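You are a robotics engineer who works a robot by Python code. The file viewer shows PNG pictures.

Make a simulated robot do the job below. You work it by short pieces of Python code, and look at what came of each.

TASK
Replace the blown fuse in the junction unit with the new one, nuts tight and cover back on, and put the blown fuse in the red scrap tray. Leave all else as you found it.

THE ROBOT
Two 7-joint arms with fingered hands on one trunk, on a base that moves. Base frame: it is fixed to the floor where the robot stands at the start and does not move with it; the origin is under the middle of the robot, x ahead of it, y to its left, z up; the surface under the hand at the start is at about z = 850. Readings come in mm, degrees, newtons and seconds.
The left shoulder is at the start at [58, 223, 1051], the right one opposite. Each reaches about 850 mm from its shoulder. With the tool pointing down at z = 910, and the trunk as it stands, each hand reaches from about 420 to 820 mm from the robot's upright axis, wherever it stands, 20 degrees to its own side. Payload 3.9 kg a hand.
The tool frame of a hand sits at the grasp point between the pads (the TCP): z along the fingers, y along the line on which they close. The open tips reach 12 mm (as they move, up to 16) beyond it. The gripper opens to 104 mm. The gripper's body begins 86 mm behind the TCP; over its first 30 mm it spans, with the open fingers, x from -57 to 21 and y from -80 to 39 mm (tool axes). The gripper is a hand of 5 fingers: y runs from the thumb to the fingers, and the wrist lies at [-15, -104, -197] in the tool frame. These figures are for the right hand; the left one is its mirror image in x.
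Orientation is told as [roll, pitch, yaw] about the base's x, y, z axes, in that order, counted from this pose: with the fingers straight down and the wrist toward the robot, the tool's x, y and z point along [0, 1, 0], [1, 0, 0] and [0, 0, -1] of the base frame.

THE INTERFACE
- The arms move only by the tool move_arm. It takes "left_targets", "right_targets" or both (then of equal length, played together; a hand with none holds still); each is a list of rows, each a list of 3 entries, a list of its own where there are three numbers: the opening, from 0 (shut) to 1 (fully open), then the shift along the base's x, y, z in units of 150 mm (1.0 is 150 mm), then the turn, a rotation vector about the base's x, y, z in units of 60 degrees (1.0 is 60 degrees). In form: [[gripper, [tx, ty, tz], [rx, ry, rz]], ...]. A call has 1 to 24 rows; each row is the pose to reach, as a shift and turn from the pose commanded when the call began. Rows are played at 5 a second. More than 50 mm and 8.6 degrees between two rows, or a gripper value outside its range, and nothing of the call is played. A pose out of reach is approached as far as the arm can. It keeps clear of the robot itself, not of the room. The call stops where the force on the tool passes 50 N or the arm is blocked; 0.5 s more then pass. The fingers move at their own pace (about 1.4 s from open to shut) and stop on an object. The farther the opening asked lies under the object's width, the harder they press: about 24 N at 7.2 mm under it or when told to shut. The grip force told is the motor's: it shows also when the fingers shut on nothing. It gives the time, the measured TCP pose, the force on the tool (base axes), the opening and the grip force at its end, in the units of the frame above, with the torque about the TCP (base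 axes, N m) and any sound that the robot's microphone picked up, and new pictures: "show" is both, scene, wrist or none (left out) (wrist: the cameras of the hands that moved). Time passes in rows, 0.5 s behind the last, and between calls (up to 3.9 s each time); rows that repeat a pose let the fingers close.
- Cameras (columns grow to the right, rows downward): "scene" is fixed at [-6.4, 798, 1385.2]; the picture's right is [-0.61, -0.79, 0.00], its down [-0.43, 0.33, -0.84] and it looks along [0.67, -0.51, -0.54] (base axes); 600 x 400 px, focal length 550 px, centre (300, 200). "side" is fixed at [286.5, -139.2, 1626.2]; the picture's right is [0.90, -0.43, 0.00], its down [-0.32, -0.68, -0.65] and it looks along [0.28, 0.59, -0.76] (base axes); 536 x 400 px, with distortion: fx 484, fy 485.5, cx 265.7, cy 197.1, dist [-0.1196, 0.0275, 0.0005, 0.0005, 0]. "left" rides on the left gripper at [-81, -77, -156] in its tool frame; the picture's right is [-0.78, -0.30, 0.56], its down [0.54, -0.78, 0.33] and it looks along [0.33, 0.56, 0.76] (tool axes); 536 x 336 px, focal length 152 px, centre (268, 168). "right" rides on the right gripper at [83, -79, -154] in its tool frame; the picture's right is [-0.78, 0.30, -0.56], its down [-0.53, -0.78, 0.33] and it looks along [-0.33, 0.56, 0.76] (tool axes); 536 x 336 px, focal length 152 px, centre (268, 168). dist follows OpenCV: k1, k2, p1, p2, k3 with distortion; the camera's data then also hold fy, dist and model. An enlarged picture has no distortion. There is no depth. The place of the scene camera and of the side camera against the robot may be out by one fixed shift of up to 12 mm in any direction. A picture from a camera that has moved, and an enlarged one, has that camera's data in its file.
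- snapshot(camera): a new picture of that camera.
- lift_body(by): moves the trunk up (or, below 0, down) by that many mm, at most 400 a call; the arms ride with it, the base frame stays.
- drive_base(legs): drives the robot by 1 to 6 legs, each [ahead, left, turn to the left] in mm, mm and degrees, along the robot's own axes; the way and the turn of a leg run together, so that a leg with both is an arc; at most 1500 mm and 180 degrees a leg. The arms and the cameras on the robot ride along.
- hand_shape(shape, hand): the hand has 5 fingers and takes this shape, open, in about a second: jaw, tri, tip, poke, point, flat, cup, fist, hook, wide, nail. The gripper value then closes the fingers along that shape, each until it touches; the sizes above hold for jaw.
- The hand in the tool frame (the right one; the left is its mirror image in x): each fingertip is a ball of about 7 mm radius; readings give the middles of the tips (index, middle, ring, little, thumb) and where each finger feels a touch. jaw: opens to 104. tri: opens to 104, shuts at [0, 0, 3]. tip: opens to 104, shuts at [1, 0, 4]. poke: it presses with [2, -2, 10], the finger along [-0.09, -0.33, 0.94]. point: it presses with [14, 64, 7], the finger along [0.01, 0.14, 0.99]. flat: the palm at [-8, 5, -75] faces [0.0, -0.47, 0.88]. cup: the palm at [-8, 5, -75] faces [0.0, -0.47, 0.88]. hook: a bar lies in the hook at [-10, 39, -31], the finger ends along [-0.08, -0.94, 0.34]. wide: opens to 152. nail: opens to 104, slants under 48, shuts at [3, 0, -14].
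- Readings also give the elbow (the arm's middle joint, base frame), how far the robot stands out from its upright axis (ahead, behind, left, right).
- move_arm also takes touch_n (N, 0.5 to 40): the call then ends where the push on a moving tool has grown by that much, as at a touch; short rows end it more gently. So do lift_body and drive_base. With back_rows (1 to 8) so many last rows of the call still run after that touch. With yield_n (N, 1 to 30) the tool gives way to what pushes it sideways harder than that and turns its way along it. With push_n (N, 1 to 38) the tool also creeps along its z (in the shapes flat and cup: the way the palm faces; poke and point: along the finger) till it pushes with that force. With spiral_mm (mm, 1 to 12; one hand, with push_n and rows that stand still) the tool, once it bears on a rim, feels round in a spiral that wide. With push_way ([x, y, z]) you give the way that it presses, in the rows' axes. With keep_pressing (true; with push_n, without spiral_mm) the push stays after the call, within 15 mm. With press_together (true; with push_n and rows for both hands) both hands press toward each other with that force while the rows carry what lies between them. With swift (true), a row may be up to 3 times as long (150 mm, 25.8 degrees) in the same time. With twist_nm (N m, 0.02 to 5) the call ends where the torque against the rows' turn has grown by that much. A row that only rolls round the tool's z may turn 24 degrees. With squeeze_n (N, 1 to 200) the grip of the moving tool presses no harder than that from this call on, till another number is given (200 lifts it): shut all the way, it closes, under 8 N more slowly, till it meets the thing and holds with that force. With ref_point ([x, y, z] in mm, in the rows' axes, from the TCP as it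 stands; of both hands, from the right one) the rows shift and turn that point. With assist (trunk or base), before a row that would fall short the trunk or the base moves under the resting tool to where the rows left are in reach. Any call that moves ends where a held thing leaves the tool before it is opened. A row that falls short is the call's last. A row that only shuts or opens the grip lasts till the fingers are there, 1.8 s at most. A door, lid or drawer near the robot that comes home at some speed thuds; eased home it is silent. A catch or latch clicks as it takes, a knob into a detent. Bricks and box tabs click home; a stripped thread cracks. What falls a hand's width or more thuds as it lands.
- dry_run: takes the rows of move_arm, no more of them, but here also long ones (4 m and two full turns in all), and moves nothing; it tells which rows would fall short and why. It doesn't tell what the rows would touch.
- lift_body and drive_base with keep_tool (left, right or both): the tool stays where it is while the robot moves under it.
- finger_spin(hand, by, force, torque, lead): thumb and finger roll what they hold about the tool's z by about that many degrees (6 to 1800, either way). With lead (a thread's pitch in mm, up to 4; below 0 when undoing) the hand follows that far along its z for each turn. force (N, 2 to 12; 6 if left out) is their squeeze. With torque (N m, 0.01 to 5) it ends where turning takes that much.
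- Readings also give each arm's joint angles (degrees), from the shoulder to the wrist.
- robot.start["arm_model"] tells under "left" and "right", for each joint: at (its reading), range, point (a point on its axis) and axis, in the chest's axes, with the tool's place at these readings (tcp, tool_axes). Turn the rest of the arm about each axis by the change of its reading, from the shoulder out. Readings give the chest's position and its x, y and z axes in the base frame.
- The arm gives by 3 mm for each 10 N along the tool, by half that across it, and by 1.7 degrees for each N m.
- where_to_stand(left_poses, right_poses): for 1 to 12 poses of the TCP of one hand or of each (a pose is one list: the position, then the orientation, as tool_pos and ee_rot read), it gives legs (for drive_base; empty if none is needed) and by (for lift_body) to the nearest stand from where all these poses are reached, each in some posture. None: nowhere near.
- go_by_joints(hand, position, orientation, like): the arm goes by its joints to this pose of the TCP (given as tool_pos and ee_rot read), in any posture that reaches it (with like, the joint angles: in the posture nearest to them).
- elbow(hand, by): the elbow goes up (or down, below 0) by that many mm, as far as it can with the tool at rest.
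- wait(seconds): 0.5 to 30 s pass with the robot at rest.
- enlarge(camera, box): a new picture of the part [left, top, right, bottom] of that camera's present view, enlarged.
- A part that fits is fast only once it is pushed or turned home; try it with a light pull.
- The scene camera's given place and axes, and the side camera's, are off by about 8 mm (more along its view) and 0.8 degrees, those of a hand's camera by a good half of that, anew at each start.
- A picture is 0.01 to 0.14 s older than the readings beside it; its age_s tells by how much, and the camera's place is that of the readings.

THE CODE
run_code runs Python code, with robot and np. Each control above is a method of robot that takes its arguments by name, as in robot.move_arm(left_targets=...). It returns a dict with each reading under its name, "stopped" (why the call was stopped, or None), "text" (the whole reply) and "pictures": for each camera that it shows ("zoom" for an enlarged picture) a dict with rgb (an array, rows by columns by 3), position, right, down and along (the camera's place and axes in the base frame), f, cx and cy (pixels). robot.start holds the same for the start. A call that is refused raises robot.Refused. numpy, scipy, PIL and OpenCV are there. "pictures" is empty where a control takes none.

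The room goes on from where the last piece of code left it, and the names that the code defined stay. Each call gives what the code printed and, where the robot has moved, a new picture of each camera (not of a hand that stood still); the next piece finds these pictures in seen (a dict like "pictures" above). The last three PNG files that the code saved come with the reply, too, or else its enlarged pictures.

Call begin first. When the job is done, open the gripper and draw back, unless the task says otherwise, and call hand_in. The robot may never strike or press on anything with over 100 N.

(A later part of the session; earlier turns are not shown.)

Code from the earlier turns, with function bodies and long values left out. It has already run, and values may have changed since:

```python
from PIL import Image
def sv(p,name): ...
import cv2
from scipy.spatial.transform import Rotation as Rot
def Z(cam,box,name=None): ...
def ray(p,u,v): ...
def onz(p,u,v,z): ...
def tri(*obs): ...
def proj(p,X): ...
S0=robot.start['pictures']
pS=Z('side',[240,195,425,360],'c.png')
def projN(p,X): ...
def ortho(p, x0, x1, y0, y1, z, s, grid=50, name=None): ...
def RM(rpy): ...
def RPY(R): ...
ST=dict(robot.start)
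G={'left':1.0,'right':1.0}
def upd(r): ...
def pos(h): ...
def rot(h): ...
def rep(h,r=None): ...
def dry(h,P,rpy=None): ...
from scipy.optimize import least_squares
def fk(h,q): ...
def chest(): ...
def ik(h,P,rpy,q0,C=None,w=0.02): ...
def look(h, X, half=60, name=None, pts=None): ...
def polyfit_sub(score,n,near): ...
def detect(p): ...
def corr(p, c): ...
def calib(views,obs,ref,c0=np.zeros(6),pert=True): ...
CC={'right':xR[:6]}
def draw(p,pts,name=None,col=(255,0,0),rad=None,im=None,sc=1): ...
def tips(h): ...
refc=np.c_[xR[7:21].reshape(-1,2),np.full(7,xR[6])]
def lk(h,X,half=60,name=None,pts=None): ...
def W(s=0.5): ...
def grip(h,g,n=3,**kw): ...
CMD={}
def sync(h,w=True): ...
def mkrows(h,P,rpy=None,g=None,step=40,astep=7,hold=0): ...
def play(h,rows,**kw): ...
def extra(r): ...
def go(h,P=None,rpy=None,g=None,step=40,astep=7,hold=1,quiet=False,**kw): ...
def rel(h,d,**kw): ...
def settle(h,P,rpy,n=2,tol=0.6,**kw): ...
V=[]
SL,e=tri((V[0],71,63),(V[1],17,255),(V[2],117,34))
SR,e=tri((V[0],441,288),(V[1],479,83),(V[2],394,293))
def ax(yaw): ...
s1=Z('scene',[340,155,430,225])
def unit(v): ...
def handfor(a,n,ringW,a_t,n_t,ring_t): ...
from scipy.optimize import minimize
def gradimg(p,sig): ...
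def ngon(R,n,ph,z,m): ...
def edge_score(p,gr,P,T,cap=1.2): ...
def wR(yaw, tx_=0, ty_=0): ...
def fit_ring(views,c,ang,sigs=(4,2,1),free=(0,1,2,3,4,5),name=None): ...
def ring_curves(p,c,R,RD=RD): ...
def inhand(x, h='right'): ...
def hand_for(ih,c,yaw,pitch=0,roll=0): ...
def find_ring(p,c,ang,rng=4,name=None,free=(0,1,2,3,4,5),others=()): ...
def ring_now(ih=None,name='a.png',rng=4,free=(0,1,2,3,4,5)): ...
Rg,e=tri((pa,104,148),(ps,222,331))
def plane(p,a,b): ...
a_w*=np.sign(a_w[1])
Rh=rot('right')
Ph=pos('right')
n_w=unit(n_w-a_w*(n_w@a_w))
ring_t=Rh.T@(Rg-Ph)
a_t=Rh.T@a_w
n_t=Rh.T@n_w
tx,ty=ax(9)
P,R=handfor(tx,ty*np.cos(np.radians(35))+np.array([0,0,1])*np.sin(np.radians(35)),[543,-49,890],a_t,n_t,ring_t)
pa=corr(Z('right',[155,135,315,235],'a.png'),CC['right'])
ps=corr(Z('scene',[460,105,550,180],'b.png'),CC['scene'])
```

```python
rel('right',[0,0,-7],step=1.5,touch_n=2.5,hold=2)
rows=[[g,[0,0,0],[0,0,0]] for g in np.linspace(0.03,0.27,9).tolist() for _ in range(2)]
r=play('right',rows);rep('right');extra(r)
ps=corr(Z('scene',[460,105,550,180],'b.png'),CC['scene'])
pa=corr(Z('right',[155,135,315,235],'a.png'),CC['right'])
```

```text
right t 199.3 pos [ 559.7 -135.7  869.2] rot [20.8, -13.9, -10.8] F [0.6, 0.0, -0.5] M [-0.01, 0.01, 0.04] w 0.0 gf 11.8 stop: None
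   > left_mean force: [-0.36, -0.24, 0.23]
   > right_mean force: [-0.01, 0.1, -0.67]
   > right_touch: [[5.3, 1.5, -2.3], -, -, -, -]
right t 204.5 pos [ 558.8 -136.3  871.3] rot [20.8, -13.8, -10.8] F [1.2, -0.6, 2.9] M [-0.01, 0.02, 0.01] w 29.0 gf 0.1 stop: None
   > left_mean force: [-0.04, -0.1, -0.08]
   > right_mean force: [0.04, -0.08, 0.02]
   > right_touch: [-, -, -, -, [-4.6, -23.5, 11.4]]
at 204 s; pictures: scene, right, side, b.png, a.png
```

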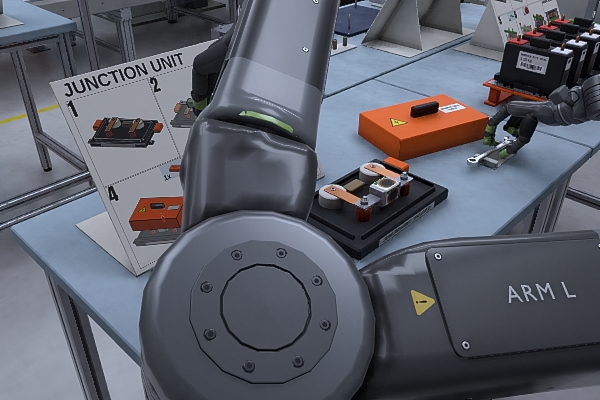

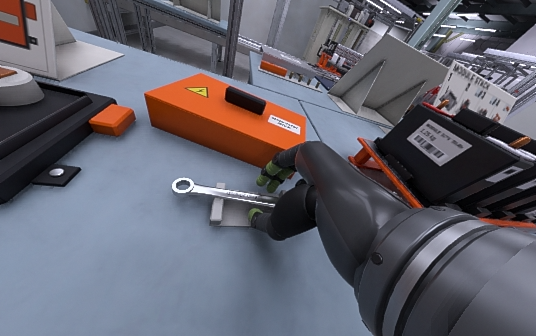

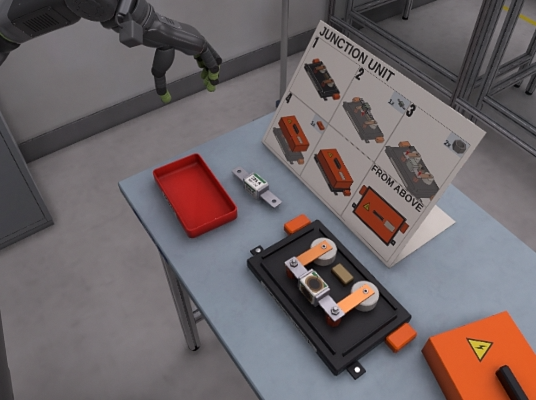

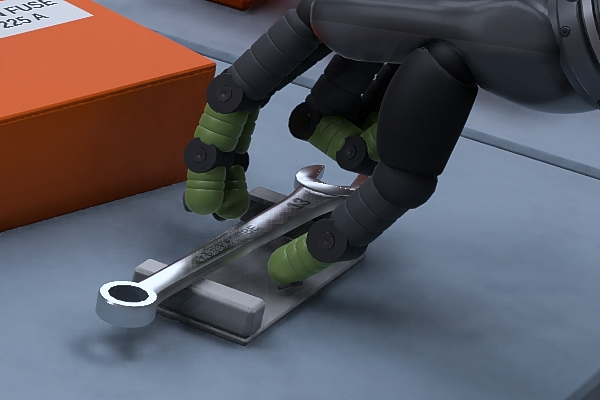

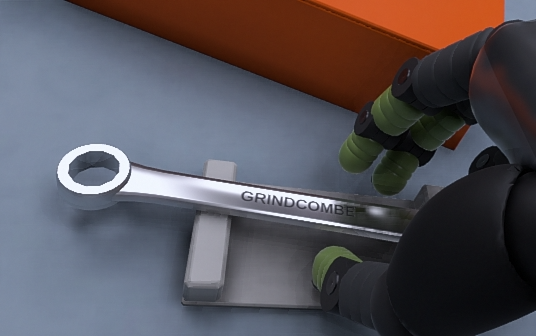

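```python
sync('right')
rel('right',[0,0,25],step=6,quiet=True)
go('right',[555,-135,900],[0,0,8],hold=2);W()
pw=lk('right',[550,-90,870],half=50);ortho(pw,520,585,-170,-25,870,6,10,'b.png');
w=lk('right',[545,-45,871.4],half=14)
x,s=find_ring(w,[545,-45,871.4],[8,0,0],rng=9,name='a.png',free=(0,1,3));print(x,s)
```

```text
right t 207.8 pos [ 556.8 -136.   898.5] rot [-0.2, 0.3, 8.0] F [0.9, -0.2, 0.3] M [0.0, 0.01, -0.01] w 28.0 gf 0.1 stop: None
   > left_mean force: [0.4, 0.11, 0.01]
   > right_mean force: [-0.41, 0.05, -0.57]
[551.9 -47.2 871.4   5.6   0.    0. ] 1.0036642379570353
at 208 s; pictures: scene, right, side, b.png, a.png
```

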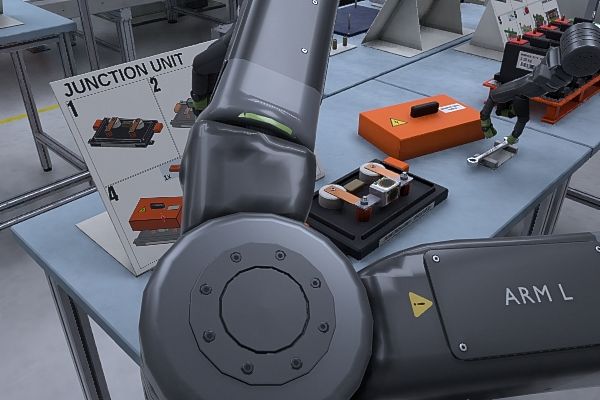

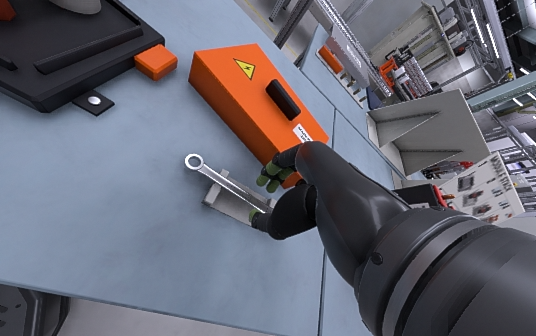

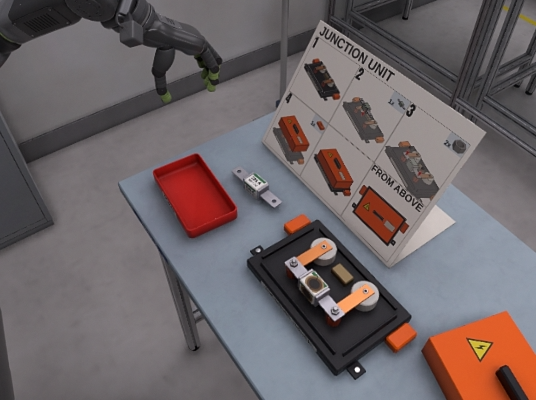

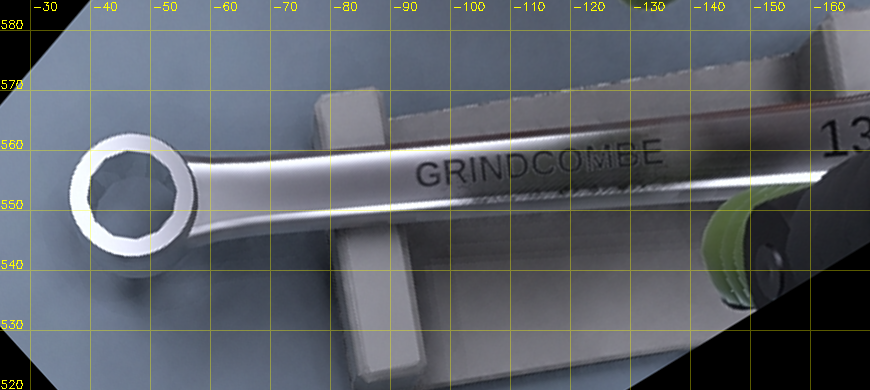

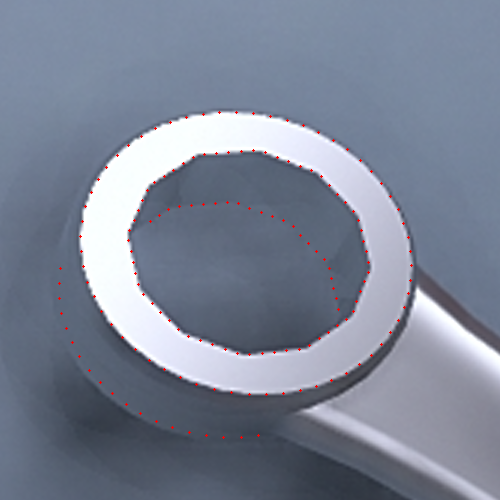

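```python
def fine(h,P,rpy,n=4,tol=0.45,**kw):
    P=np.array(P,float)
    for i in range(n):
        if i: CMD[h]=(pos(h),CMD[h][1])
        r=go(h,P,rpy,hold=2,quiet=True,**kw)
        if r['stopped'] or r['short']: return r
        W()
        if np.abs(pos(h)-P).max()<tol:break
    rep(h);return r
sync('right',False)
go('right',[559,-129,880],[0,0,5],g=0.2,hold=2,quiet=True)
fine('right',[559,-129,872.2],[0,0,5],step=4,touch_n=4)
a=Z('scene',[470,130,530,170])
grip('right',0.0,n=4,squeeze_n=8);print(ST['right_fingertips'])
b=Z('scene',[470,130,530,170]);Image.fromarray(np.hstack([a['rgb'],b['rgb']])).save('b.png')
IH=(np.array([82,0,0.8]),RM([0,0,5]).T@wR(5))
x,p=ring_now(IH,rng=6)
```

```text
right t 214.8 pos [ 558.  -129.7  871. ] rot [0.0, -0.4, 5.1] F [-0.1, -0.2, 0.3] M [0.04, 0.0, -0.01] w 21.9 gf 0.0 stop: None
right t 216.4 pos [ 558.  -129.3  871.1] rot [0.0, -0.4, 5.1] F [0.5, 0.5, -0.7] M [0.01, -0.01, -0.01] w 10.2 gf 8.2 stop: None
   > left_mean force: [-0.27, 0.12, -0.2]
   > right_mean force: [0.07, -0.23, 0.16]
   > right_touch: [[8.3, 6.8, 3.8], [-9.0, 5.9, 3.8], -, -, [-0.8, -6.9, 3.1]]
[[8.2, 12.1, 4.8], [-9.8, 10.8, 4.1], [-25.2, -7.2, -61.9], [-35.8, -7.3, -67.7], [0.4, -12.7, 2.8]]
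ring [555.9 -46.1 872.1   3.4   0.1   1. ] score 0.86 in hand [83.1  5.4 -1. ]
at 216 s; pictures: scene, right, side, b.png, a.png
```

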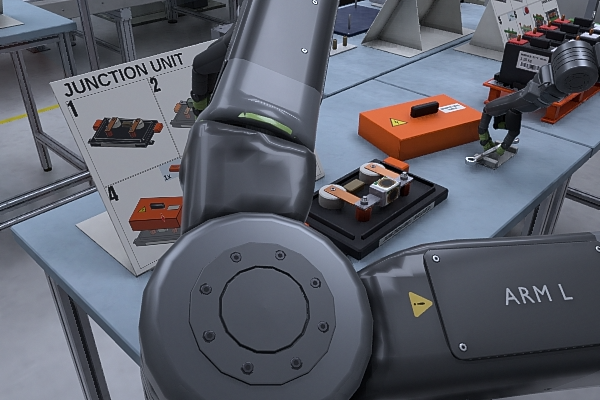

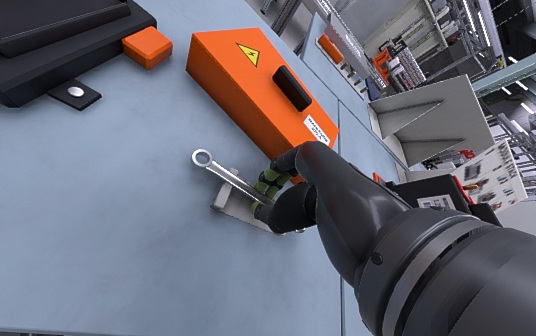

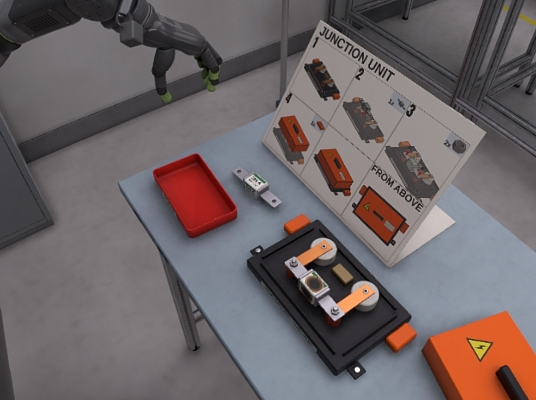

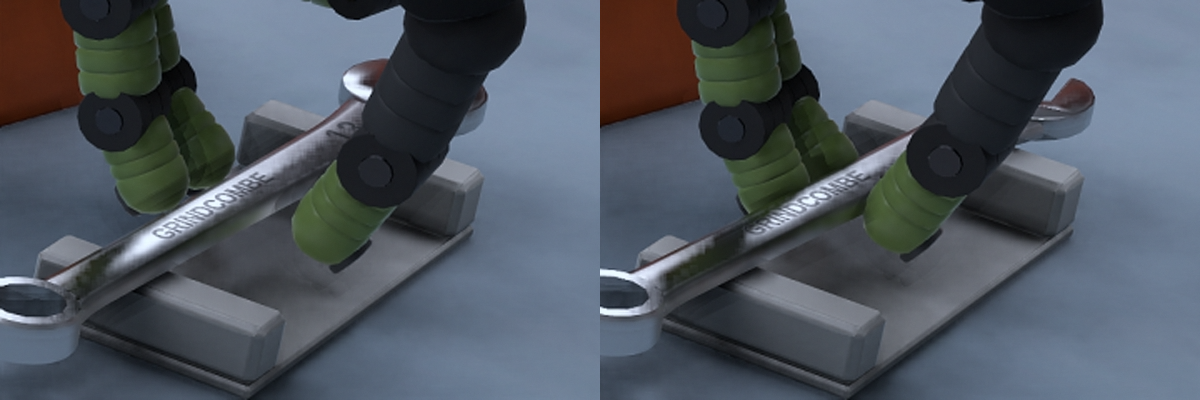

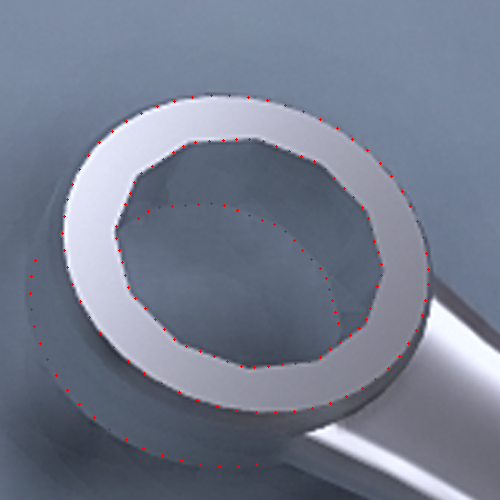

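```python
IH=inhand(x)
rel('right',[0,0,8],step=2,hold=2);W(3)
x,p=ring_now(IH,rng=5,name=None);IH=inhand(x)
def campos(h):
    p=robot.snapshot(camera=h)['pictures'][h]
    return np.array(p['position'])
log=[]
for d in ([0,0,1],[0,0,1],[0,0,1],[1,0,0],[1,0,0],[-1,0,0],[-1,0,0],[0,1,0],[0,1,0],[0,-1,0],[0,-1,0]):
    rel('right',d,hold=2,quiet=True);W()
    print(d,CMD['right'][0],pos('right'),campos('right'),ST['right_ee_rot'])
x,p=ring_now(IH,rng=5);IH=inhand(x)
```

```text
right t 217.7 pos [ 558.9 -130.3  878.9] rot [0.0, -0.4, 5.1] F [-0.2, 1.1, -1.3] M [-0.03, 0.0, 0.0] w 9.7 gf 8.0 stop: None
   > left_mean force: [-0.02, -0.11, 0.08]
   > right_mean force: [0.19, 0.09, -1.07]
   > right_touch: [[8.0, 6.8, 3.3], [-8.7, 6.0, 3.8], -, -, [0.0, -7.9, 2.6]]
ring [553.9 -45.8 880.8   4.    0.7   2.1] score 0.82 in hand [84.6  2.6 -2.2]
[0, 0, 1] [ 559.  -129.   881.2] [ 559.1 -130.   879.1] [ 474.5  -54.6 1033.3] [0.0, -0.4, 5.1]
[0, 0, 1] [ 559.  -129.   882.2] [ 558.6 -130.2  879.8] [ 473.1  -53.6 1032.9] [0.0, -0.4, 5.1]
[0, 0, 1] [ 559.  -129.   883.2] [ 557.2 -129.6  881.9] [ 472.2  -54.7 1034.6] [0.0, -0.4, 5.1]
[1, 0, 0] [ 560.  -129.   883.2] [ 559.2 -130.1  882.2] [ 474.5  -55.4 1033.9] [0.0, -0.4, 5.2]
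[1, 0, 0] [ 561.  -129.   883.2] [ 560.2 -130.2  883.2] [ 473.9  -55.3 1034.6] [0.0, -0.4, 5.1]
[-1, 0, 0] [ 560.  -129.   883.2] [ 558.8 -130.2  882.2] [ 472.8  -54.2 1034.3] [0.0, -0.4, 5.1]
[-1, 0, 0] [ 559.  -129.   883.2] [ 558.3 -130.3  881.8] [ 472.3  -54.4 1033.9] [0.0, -0.4, 5.1]
[0, 1, 0] [ 559.  -128.   883.2] [ 558.4 -129.6  882.5] [ 472.5  -54.3 1035.2] [0.0, -0.4, 5.1]
[0, 1, 0] [ 559.  -127.   883.2] [ 558.2 -128.4  881.5] [ 472.5  -51.4 1034.7] [0.0, -0.4, 5.1]
[0, -1, 0] [ 559.  -128.   883.2] [ 558.2 -129.   882.1] [ 472.9  -53.2 1034.9] [0.0, -0.4, 5.1]
[0, -1, 0] [ 559.  -129.   883.2] [ 557.8 -129.4  881.9] [ 473.7  -54.2 1034.4] [0.0, -0.4, 5.1]
ring [555.2 -46.3 882.8   4.1   0.2   0.2] score 0.92 in hand [83.   4.8 -0.9]
at 234 s; pictures: scene, right, side, a.png
```

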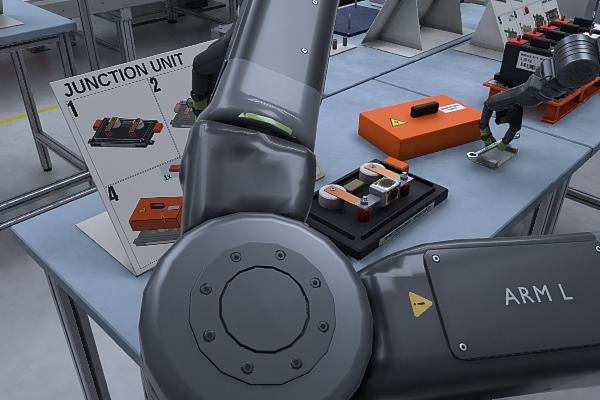

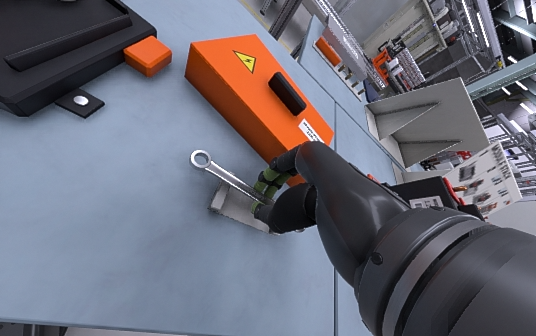

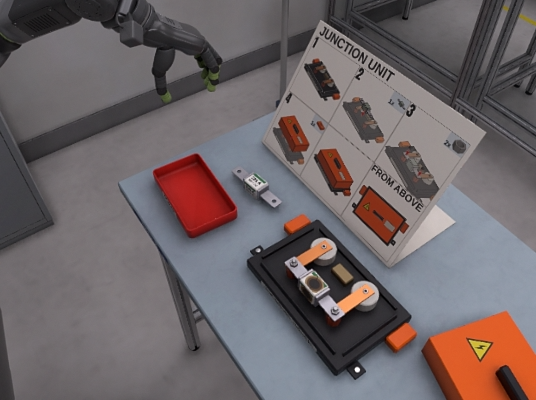

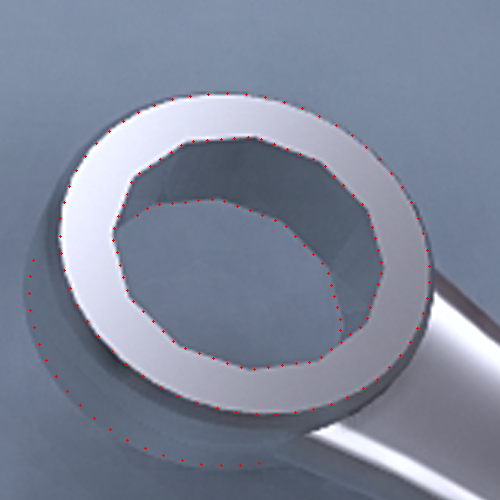

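```python
ND=dict(Rh=7.4,H=6.6,Rs=3.1,Hs=6.5)
def nut_curves(p,c,ph,D=ND,stud=True):
    # c: centre of the nut's top face
    cam=p['position']-c;out=[]
    P,T=ngon(D['Rh'],6,ph,0,8);w=np.ones(len(P))
    if stud:
        for zz in(1,3,5,D['Hs']):
            q=P+(cam-P)*(zz/cam[2]);w*=np.linalg.norm(q[:,:2],axis=1)>4.2
    out.append((P,T,w))
    P,T=ngon(7.5,6,ph,-D['H'],8);nn=np.c_[T[:,1],-T[:,0]];dd=cam[:2]-P[:,:2];w=np.clip((nn*dd).sum(1)/cam[2]*8-.5,0,1);out.append((P,T,w))
    if stud: P,T=ngon(D['Rs'],30,0,D['Hs'],1);out.append((P,T,np.ones(30)))
    P,T,w=[np.concatenate(x) for x in zip(*out)]
    return c+P,T,w
def overlay(p,curves,c,sc=3,half=250):
    im=cv2.resize(p['rgb'],None,fx=sc,fy=sc,interpolation=cv2.INTER_CUBIC)
    for (P,T,w),col in zip(curves,[(255,0,0),(0,255,0),(0,200,255)]):
        u,v=projN(p,P[w>.3])
        for a,b in zip(u,v): cv2.circle(im,(int((a+.5)*sc),int((b+.5)*sc)),1,col,-1)
    u0,v0=(proj(p,c)*sc).astype(int);u0=np.clip(u0,0,im.shape[1]);v0=np.clip(v0,0,im.shape[0]);im=np.pad(im,((half,half),(half,half),(0,0)))
    return im[v0:v0+2*half,u0:u0+2*half]
def nm(f,x0,st,maxfev=1500):
    n=len(x0);return minimize(f,x0,method='Nelder-Mead',options=dict(initial_simplex=x0+np.r_[np.zeros((1,n)),np.diag(st)],xatol=.01,fatol=1e-6,maxfev=maxfev))
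sets=[(V[0],0),(V[2],0),(V[0],1),(V[1],1),(V[2],1)]
x0=np.r_[7.3,6.6,3.1,6.5,16,16,np.concatenate([onz(v,*proj(v,(SL,SR)[k]),912.5)[:2] for v,k in sets])]
for sg in(2,1):
    grs=[gradimg(v,sg) for v,k in sets]
    def f(x):
        D=dict(Rh=x[0],H=x[1],Rs=x[2],Hs=x[3]);s=0
        for i,((v,k),gr) in enumerate(zip(sets,grs)):
            P,T,w=nut_curves(v,np.r_[x[6+2*i:8+2*i],906],x[4+k],D);s+=(edge_score(v,gr,P,T)*w).sum()/w.sum()
        return -s
    x0=minimize(f,x0,method='Powell',bounds=[(a-d,a+d) for a,d in zip(x0,[.4,1,.3,1,8,8]+[.9]*10)]).x
print(x0.round(2).tolist());ND.update(Rh=x0[0],H=x0[1],Rs=x0[2],Hs=x0[3])
Image.fromarray(np.hstack([overlay(v,[nut_curves(v,np.r_[x0[6+2*i:8+2*i],906],x0[4+k])],np.r_[x0[6+2*i:8+2*i],906],4,160) for i,(v,k) in enumerate(sets)])).save('a.png')
```

```text
[7.11, 5.97, 3.01, 6.1, 14.88, 14.57, 530.72, 267.12, 530.24, 267.68, 548.59, 155.63, 547.75, 155.07, 548.38, 156.13]
at 234 s; pictures: a.png
```

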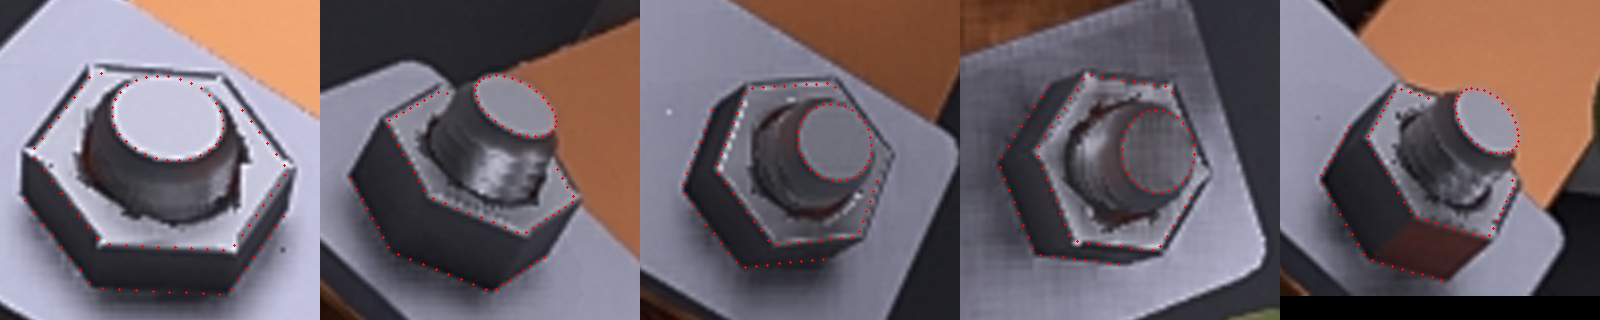

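```python
NL=np.array([530.3,267.3,906.]);NR=np.array([548.2,155.6,906.])
IH=(np.array([83.4,4.6,-1.0]),IH[1])
sync('right')
rel('right',[0,0,60],step=12,quiet=True)
P,R=hand_for(IH,NR+[0,0,40],-45.3);print(P,RPY(R))
go('right',P,R,step=20,astep=5,quiet=True)
go('right',P-[0,0,18],R,step=6,hold=2);W()
x,p=ring_now(IH,rng=4,name=None);IH=inhand(x)
def fit_nut(views,c,ph,free=(0,1,3),rng=2.5,stud=True,D=ND):
    x0=np.r_[c,ph].astype(float);free=list(free)
    grs=[gradimg(p,1.3) for p in views]
    def sc(x):
        s=0
        for p,gr in zip(views,grs):
            P,T,w=nut_curves(p,x[:3],x[3],D,stud);s+=(edge_score(p,gr,P,T)*w).sum()/w.sum()
        return s
    g=np.arange(-rng,rng+.01,.4)
    x0=max((x0+[a,b,0,0] for a in g for b in g),key=sc)
    if 3 in free: x0=max((x0+[0,0,0,a] for a in np.arange(-30,30,3)),key=sc)
    def f(d): x=x0.copy();x[free]+=d;return -sc(x)
    r=nm(f,np.zeros(len(free)),np.array([.3,.3,.5,2])[free]);x0[free]+=r.x;return x0,-r.fun
sv(p,'a.png')
def scz(X,half=18,name=None):
    sc=corr(S0['scene'],CC['scene']);u,v=proj(sc,X);h=max(33.4,half)
    return corr(Z('scene',[int(u-1.5*h),int(v-h),int(u+1.5*h),int(v+h)],name),CC['scene'])
s=scz(NR+[0,0,8],name='b.png')
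```

```text
[486.7  99.1 945.2] [ -0.2  -0.5 -44.3]
right t 240.2 pos [488.1  99.3 926.5] rot [-0.5, -0.6, -43.9] F [0.4, 0.1, 0.4] M [-0.02, -0.03, 0.01] w 9.0 gf 7.9 stop: None
   > left_mean force: [-0.19, -0.01, -0.04]
   > right_mean force: [0.12, 0.2, -0.39]
   > right_touch: [[9.6, 6.2, 3.0], [-9.5, 6.2, 4.4], -, -, [0.4, -7.1, 2.8]]
ring [547.3 158.2 928.9 -42.9   0.    0.3] score 0.67 in hand [83.2  1.7 -3.3]
at 241 s; pictures: scene, right, side, a.png, b.png
```

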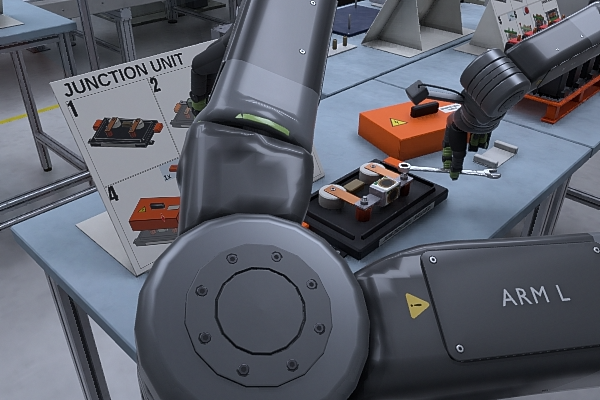

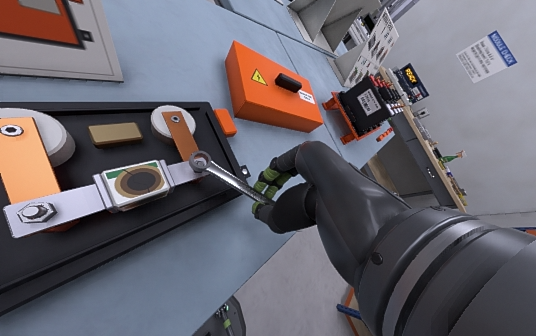

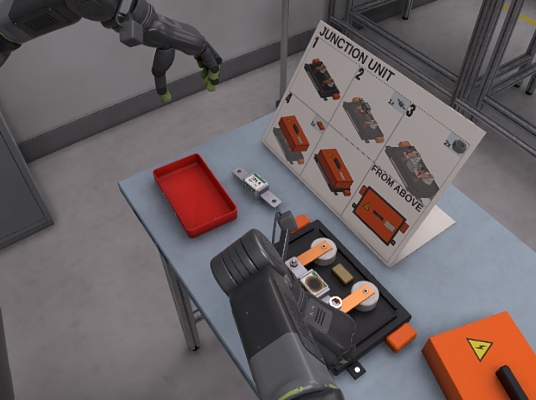

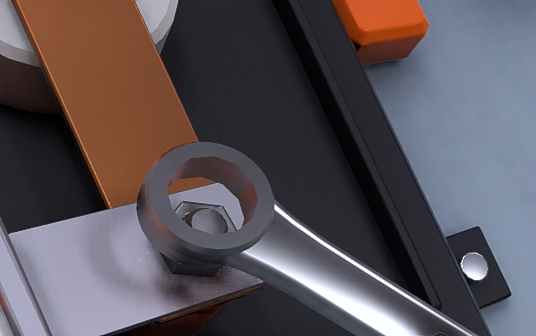

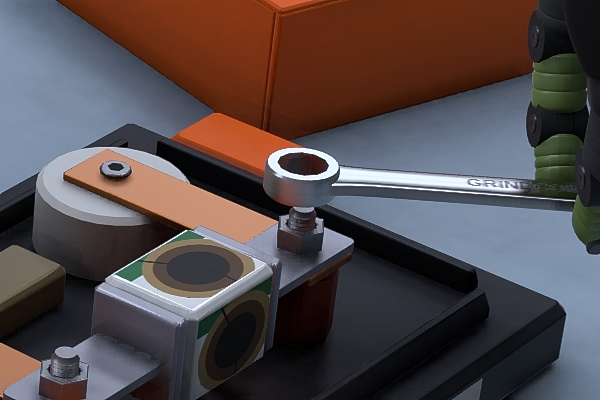

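```python
def shift(p,d): q=dict(p);q['position']=np.array(p['position'],float)-d;return q
def sdz(X,name=None):
    u,v=proj(corr(S0['side'],CC['side']),X);h=33.4
    return corr(Z('side',[int(u-1.34*h),int(v-h),int(u+1.34*h),int(v+h)],name),CC['side'])
# side camera calibration from the cover corners / studs
sA=Z('side',[275,245,360,330])
oc=detect(pS);print(oc)
obsD=[(sA,NL+[0,0,6.1],(159,71))]+[(pS,refc[i],uv) for i,uv in oc]
def f(c): return np.r_[np.concatenate([(proj(corr(p,c),X)-uv)/1.5 for p,X,uv in obsD]),c/[10,10,15,1,1,1]]
r_=least_squares(f,np.zeros(6),loss='soft_l1');print(r_.x,(r_.fun[:-6]*1.5).reshape(-1,2));CC['side']=r_.x
d=sdz(NR+[0,0,8])
xs,sc_=fit_nut([corr(s1,CC['scene'])],NR,14.7,free=(0,1));print(xs-np.r_[NR,0],sc_)
xs2,sc_=fit_nut([corr(s1,CC['scene'])],NL,14.7,free=(0,1));print(xs2-np.r_[NL,0],sc_)
xd,sc_=fit_nut([d],NR,14.7,free=(0,1));print(xd-np.r_[NR,0],sc_)
xp,sc_=fit_nut([p],NR,14.7,free=(0,1));print(xp-np.r_[NR,0],sc_)
vs=[shift(p,xp[:3]-NR),shift(s,xs[:3]-NR),shift(d,xd[:3]-NR)]
xr,sc_=fit_ring(vs,x[:3]-(xp[:3]-NR),x[3:],sigs=(2,1.1));print(xr,xr[:3]-NR,sc_)
Image.fromarray(np.hstack([overlay(v,[ring_curves(v,xr[:3],wR(*xr[3:])),nut_curves(v,NR,14.7)],NR+[0,0,12],3,220) for v in vs])).save('a.png')
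```

```text
[(2, array([186.9, 130.1], dtype=float32)), (0, array([158.5,  98.3], dtype=float32)), (1, array([206.4,  94.6], dtype=float32)), (5, array([378.9, 280. ], dtype=float32)), (6, array([344.9, 304.1], dtype=float32)), (3, array([284.7, 236.8], dtype=float32)), (4, array([318.1, 214.5], dtype=float32))]
[-1.2 -0.1  9.5 -0.1 -0.1  0.3] [[-0.6 -0.3]
 [ 0.2  0.1]
 [ 0.5  0.4]
 [ 0.4  0.1]
 [-0.1 -0.1]
 [-0.1 -0.2]
 [ 0.2  0.1]
 [-0.   0.2]]
[ 0.5 -0.3  0.  14.7] 1.142314058533108
[ 0.2 -1.4  0.  14.7] 0.9089765043675277
[ 1.9  0.3  0.  14.7] 0.3243541816369191
[-0.4 -0.5  0.  14.7] 0.4627053488926945
[548.1 158.2 927.5 -43.3   0.4   0.3] [-0.1  2.6 21.5] 2.4065024082181665
at 241 s; pictures: a.png
```

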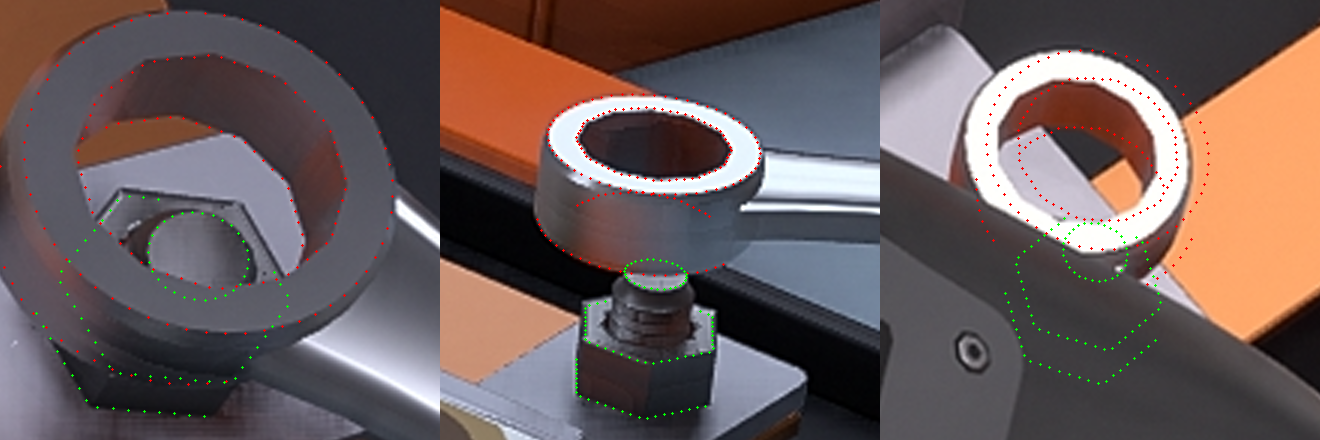

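```python
SOFF={'R':xs[:3]-NR,'L':xs2[:3]-NL}
NUT={'R':NR,'L':NL};PH={'R':14.7,'L':14.7}
def stud_anchor(p,N,rng=2.5):
    gr=gradimg(p,1.1);P,T=ngon(ND['Rs'],30,0,ND['Hs'],1);P=P+N
    sc=lambda d:edge_score(p,gr,P+[d[0],d[1],0],T).mean()
    g=np.arange(-rng,rng+.01,.2);d=max((np.array([a,b]) for a in g for b in g),key=sc)
    r=nm(lambda d:-sc(d),d,[.1,.1]);return np.r_[r.x,0],-r.fun
def ring_rel(k,guess=None,name='a.png',use_scene=True,mode='nut',ph=None):
    global IH,XR
    N=NUT[k];ph=PH[k] if ph is None else ph
    c=pos('right')+rot('right')@IH[0];R=rot('right')@IH[1]
    e=Rot.from_matrix(R).as_euler('xyz',degrees=True);ang=[e[2]-90,-e[1],e[0]]
    if guess is not None: c=guess[:3];ang=guess[3:]
    p=lk('right',c,half=14);x,s_=find_ring(p,c,ang,3)
    if mode=='nut': xp,sn=fit_nut([p],N,ph,free=(0,1));off=xp[:3]-N
    else: off,sn=stud_anchor(p,N)
    vs=[shift(p,off)]
    if use_scene: vs.append(shift(scz(N+[0,0,8]),SOFF[k]))
    x[:3]-=off
    xr,sc_=max((fit_ring(vs,x[:3]+dz*unit(vs[0]['position']-x[:3]),x[3:],sigs=(2,1.1)) for dz in(0,-2,2)),key=lambda r:r[1])
    IH=inhand(np.r_[xr[:3]+off,xr[3:]]);XR=xr
    with np.printoptions(precision=2): print('ring-nut',xr[:3]-N,'yaw,pitch,roll',xr[3:],'sc %.2f %.2f'%(sc_,sn),'off',off[:2],'ih',IH[0])
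    if name: Image.fromarray(np.hstack([overlay(v,[ring_curves(v,xr[:3],wR(*xr[3:])),nut_curves(v,N,ph)],xr[:3]-[0,0,6],3,250) for v in vs])).save(name)
    return xr
def ring_move(xr,c,ang,**kw):
    # move so that the ring (now at xr) gets to centre c with angles ang
    dR=wR(*ang)@wR(*xr[3:]).T;P0,Rc=CMD['right'];arm=Rc@IH[0]
    P=P0+arm-dR@arm+(np.array(c)-xr[:3])
    kw.setdefault('step',3);kw.setdefault('astep',2);kw.setdefault('hold',2)
    r=go('right',P,dR@Rc,**kw);W();return r
IH=inhand(np.r_[xr[:3]+xp[:3]-NR,xr[3:]])
ring_move(xr,NR+[0,0,18],[-45.3,0,0]);xr=ring_rel('R',name='b.png')
ring_move(xr,NR+[0,0,11],[-45.3,0,0],touch_n=3,step=1.5);xr=ring_rel('R',mode='stud')
```

```text
right t 241.7 pos [486.2  99.9 924.5] rot [-0.6, -0.6, -46.3] F [-0.2, 0.2, 0.1] M [-0.02, 0.03, 0.01] w 9.0 gf 7.2 stop: None
   > left_mean force: [0.37, 0.02, -0.03]
   > right_mean force: [0.09, -0.13, -0.51]
   > right_touch: [[9.3, 6.2, 3.8], [-8.4, 5.6, 4.1], -, -, [-0.8, -6.7, 2.9]]
ring-nut [ 0.86  0.25 17.93] yaw,pitch,roll [-45.79   0.34   0.6 ] sc 2.04 0.53 off [-0.04  0.9 ] ih [84.55  2.29 -0.29]
right t 244.0 pos [485.8  97.8 917.7] rot [-0.6, -1.2, -45.9] F [0.2, -0.4, 0.4] M [-0.01, 0.0, 0.02] w 9.0 gf 8.3 stop: None
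   > left_mean force: [0.15, 0.19, -0.08]
   > right_mean force: [-0.24, -0.1, -0.74]
   > right_touch: [[8.7, 5.9, 2.8], [-9.2, 5.8, 3.3], -, -, [0.0, -6.6, 2.8]]
ring-nut [-0.39 -0.98 11.21] yaw,pitch,roll [-46.08   0.04  -0.08] sc 2.20 1.36 off [-0.81 -0.33] ih [83.18  2.24 -0.58]
at 245 s; pictures: scene, right, side, b.png, a.png
```

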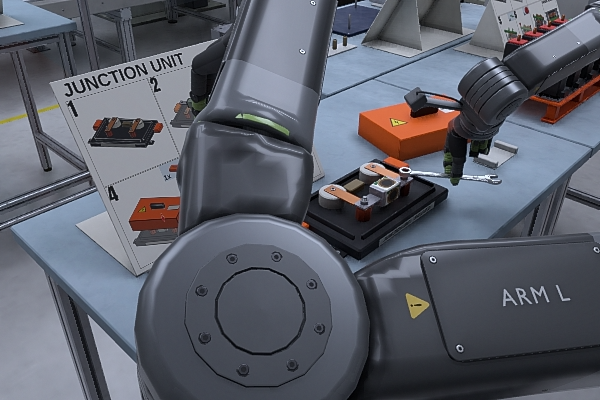

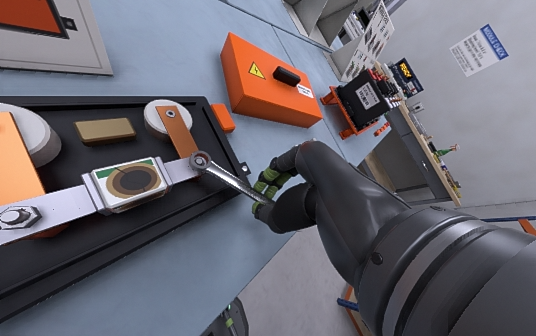

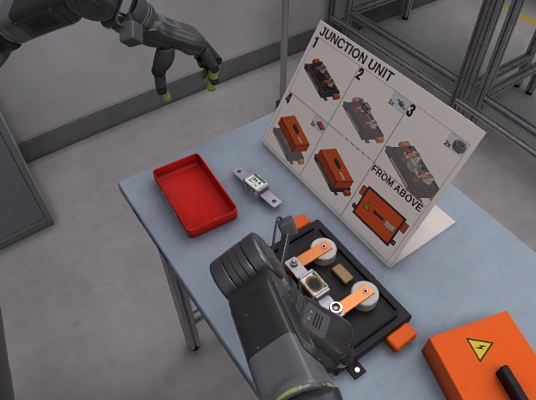

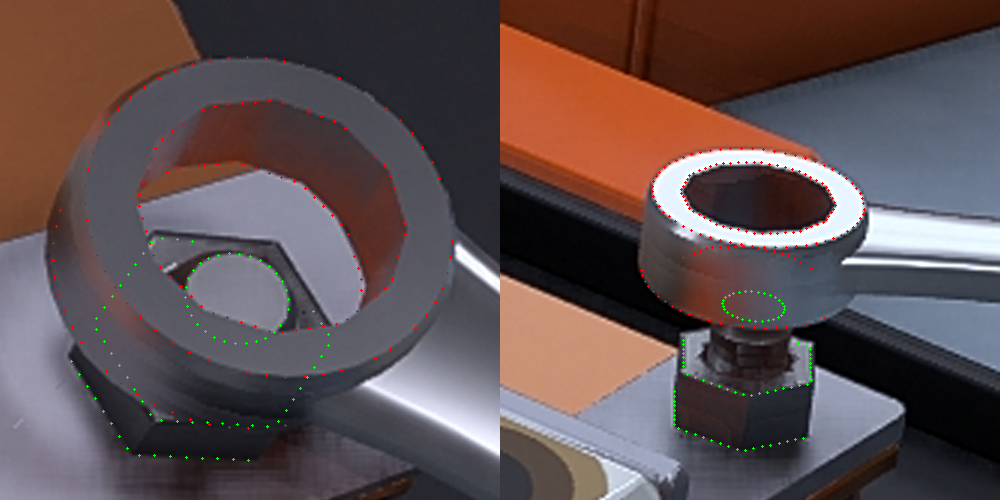

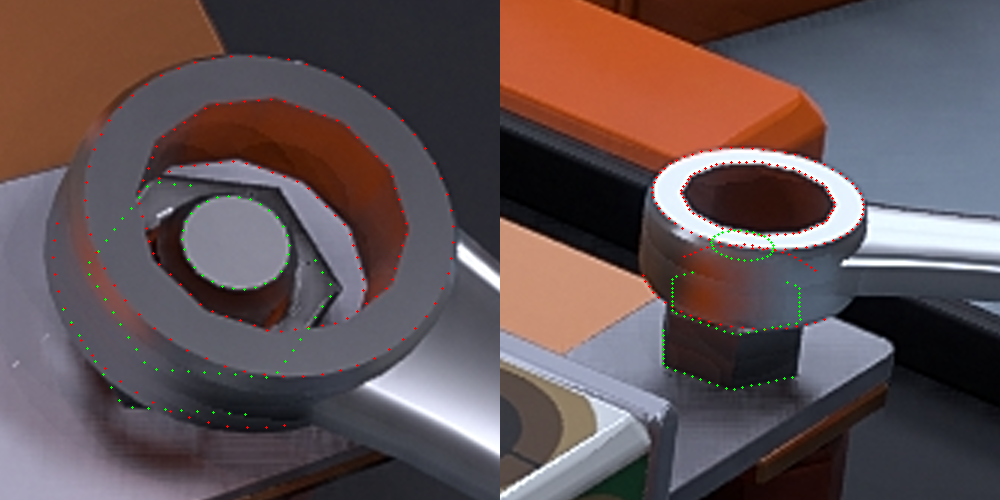

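```python
for i in range(3):
    if np.abs(xr[:2]-NR[:2]).max()<.3: break
    ring_move(xr,NR+[0,0,10.8],[-45.3,0,0],quiet=True);xr=ring_rel('R',mode='stud',name='b.png')
ring_move(xr,NR+[0,0,4],[-45.3,0,0],touch_n=2.5,step=1.0);xr=ring_rel('R',mode='stud')
```

```text
ring-nut [ 0.92 -1.27  9.86] yaw,pitch,roll [-46.04  -0.34  -0.17] sc 2.19 1.28 off [-0.29 -0.69] ih [84.36  3.34  0.13]
ring-nut [ 0.33 -0.7  10.09] yaw,pitch,roll [-75.23  -0.67  -0.92] sc 2.25 1.30 off [-0.9  -0.04] ih [84.84  3.45  0.78]
ring-nut [-0.31  1.06 10.95] yaw,pitch,roll [-44.09   0.55   0.15] sc 2.35 1.45 off [-1.05  0.18] ih [82.66  1.74  0.46]
right t 252.9 pos [522.   75.2 911.2] rot [-0.3, -0.4, -15.4] F [0.3, 0.8, -0.6] M [-0.01, 0.01, 0.0] w 9.7 gf 8.0 stop: None
   > left_mean force: [0.04, 0.06, -0.32]
   > right_mean force: [-0.22, 0.02, -0.56]
   > right_touch: [[8.6, 5.5, 2.5], [-9.3, 6.3, 5.1], -, -, [0.0, -7.1, 2.2]]
ring-nut [-4.68  0.96 11.96] yaw,pitch,roll [-42.89  -7.49   0.79] sc 1.29 1.44 off [-0.16  0.19] ih [84.09 -0.72 -7.21]
at 253 s; pictures: scene, right, side, b.png, a.png
```

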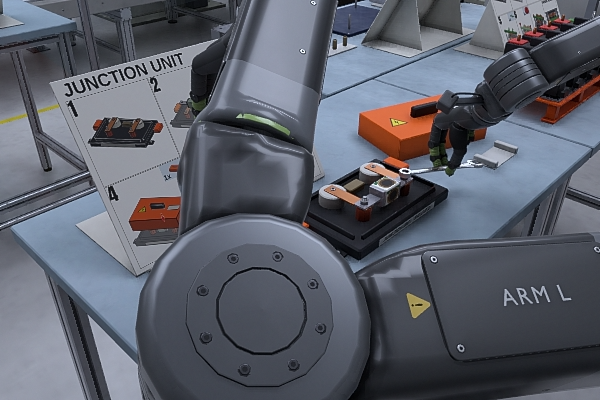

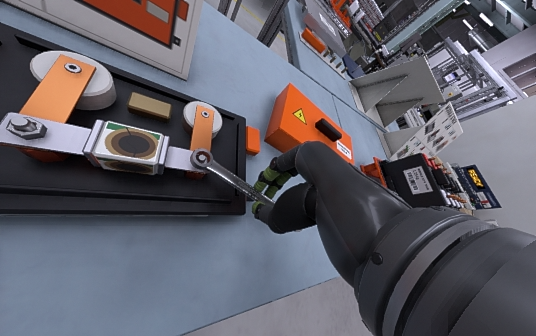

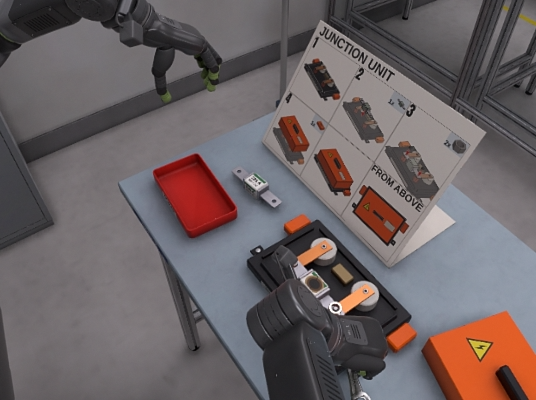

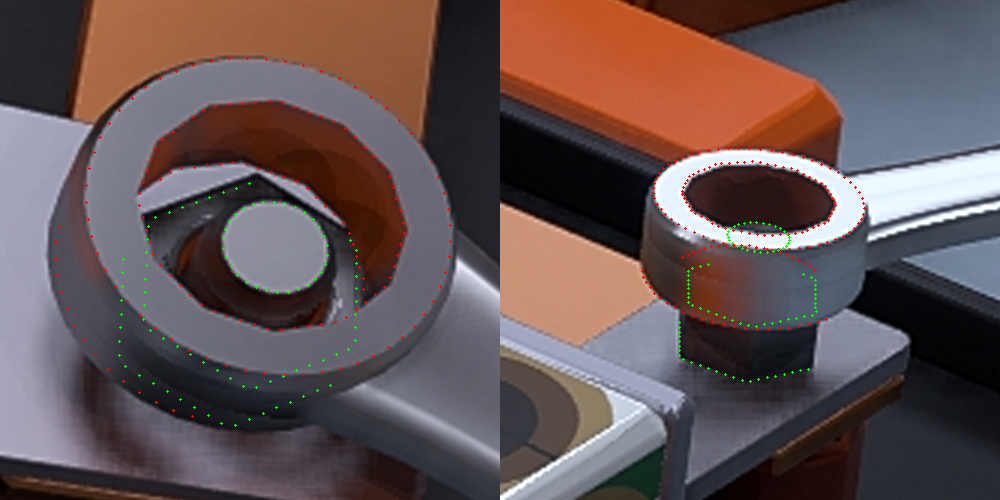

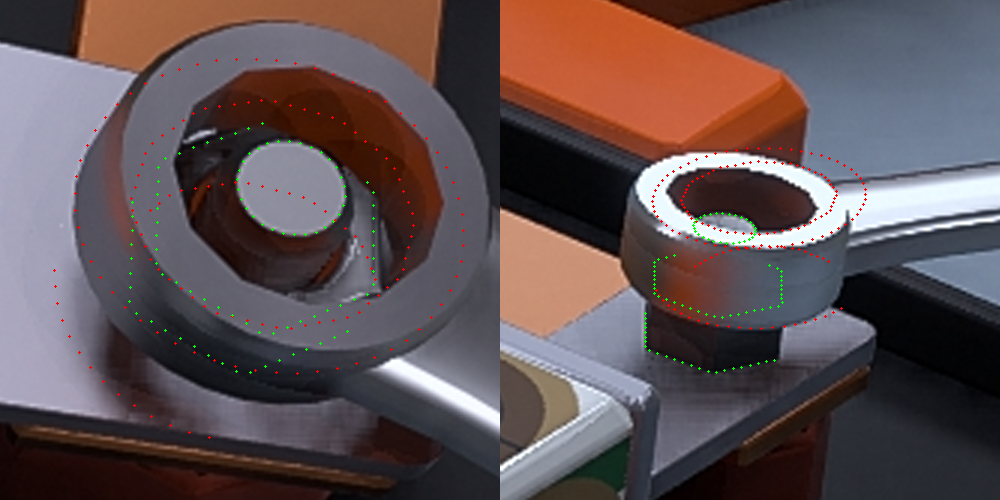

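```python
def ring_rel(k,guess=None,name='a.png',use_scene=True,mode='stud',ph=None,dzs=(0,)):
    global IH,XR
    N=NUT[k];ph=PH[k] if ph is None else ph
    c=pos('right')+rot('right')@IH[0];R=rot('right')@IH[1]
    e=Rot.from_matrix(R).as_euler('xyz',degrees=True);ang=[e[2]-90,-e[1],e[0]]
    if guess is not None: c=np.array(guess[:3]);ang=list(guess[3:])
    p=lk('right',c,half=14)
    if mode=='nut': xp,sn=fit_nut([p],N,ph,free=(0,1));off=xp[:3]-N
    else: off,sn=stud_anchor(p,N)
    vs=[shift(p,off)]
    if use_scene: vs.append(shift(scz(N+[0,0,8]),SOFF[k]))
    cand=[]
    for dz in dzs:
        x,s_=find_ring(vs[0],c+[0,0,dz],[ang[0],ang[1]+np.degrees(dz/83),ang[2]],4)
        cand+=[fit_ring(vs,x[:3]+d*unit(vs[0]['position']-x[:3]),x[3:],sigs=(2,1.1)) for d in(0,-2,2)]
    xr,sc_=max(cand,key=lambda r:r[1])
    hy=ST['right_ee_rot'][2];xr[3]=hy+(xr[3]-hy+15)%30-15
    IH=inhand(np.r_[xr[:3]+off,xr[3:]]);XR=xr
    with np.printoptions(precision=2): print('ring-nut',xr[:3]-N,'yaw,pitch,roll',xr[3:],'sc %.2f %.2f'%(sc_,sn),'off',off[:2],'ih',IH[0])
    if name: Image.fromarray(np.hstack([overlay(v,[ring_curves(v,xr[:3],wR(*xr[3:])),nut_curves(v,N,ph)],xr[:3]-[0,0,6],3,250) for v in vs])).save(name)
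    return xr
xr=ring_rel('R',guess=np.r_[NR+[0,0,9.5],-15,3,0])
```

```text
ring-nut [-1.12 -0.65  9.63] yaw,pitch,roll [-13.07   3.23   1.35] sc 2.13 1.45 off [-0.19  0.21] ih [83.51  3.09 -4.84]
at 253 s; pictures: a.png
```

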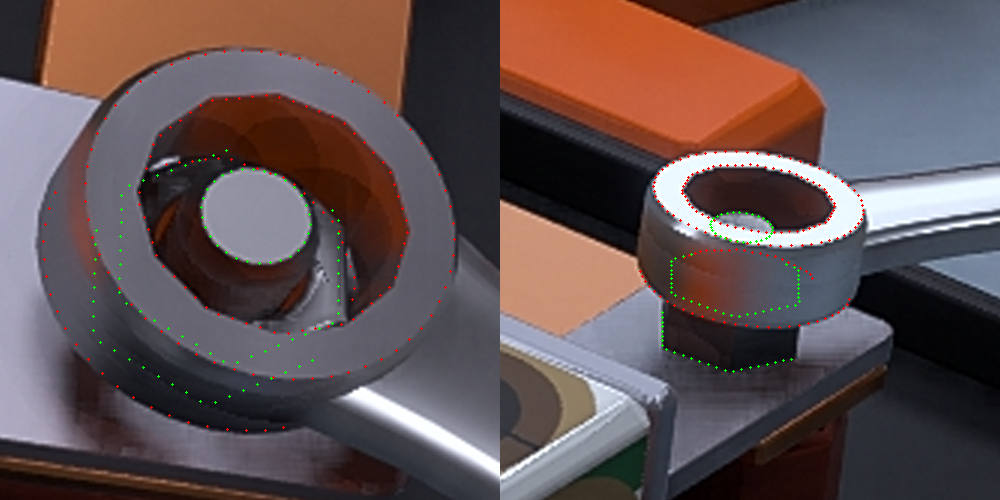

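```python
ring_move(xr,xr[:3]+[1.0,0.2,0],[-15.3,xr[4],0.5]);xr=ring_rel('R',name='b.png',dzs=(0,-4))
def wiggle(r=0.8,n=8,turns=2,dz=0,dyaw=0,**kw):
    P0,Rc=CMD['right'];arm=Rc@IH[0];rows=[]
    for i in range(n*turns):
        a=2*np.pi*i/n;rr=r*min(1,(i+1)/3);yw=dyaw*np.sin(2*np.pi*i/5.3)
        dR=Rot.from_euler('z',yw,degrees=True).as_matrix()
        d=np.array([rr*np.cos(a),rr*np.sin(a),dz*(i+1)/(n*turns)])+arm-dR@arm
        rows.append([G['right'],(d/150).tolist(),[0,0,yw/60]])
    rows+=[[G['right'],[0,0,dz/150],[0,0,0]]]*2
    r_=play('right',rows,**kw);rep('right');extra(r_);W()
if xr[2]-906>8:
    wiggle(0.8,10,2);xr=ring_rel('R',dzs=(0,-4))
```

```text
right t 254.3 pos [518.5  77.2 911. ] rot [0.0, -1.3, -18.1] F [0.0, -1.0, -0.9] M [0.01, -0.02, 0.0] w 9.8 gf 7.8 stop: None
   > left_mean force: [-0.12, 0.08, -0.03]
   > right_mean force: [-0.29, -0.78, -0.75]
   > right_touch: [[9.1, 6.4, 3.1], [-9.0, 5.5, 3.7], -, -, [-0.2, -6.8, 3.6]]
ring-nut [ 0.17 -0.16  6.51] yaw,pitch,roll [-18.79   1.63   0.25] sc 2.26 1.32 off [-1.62  0.01] ih [83.14  3.01 -1.49]
at 255 s; pictures: scene, side, b.png
```

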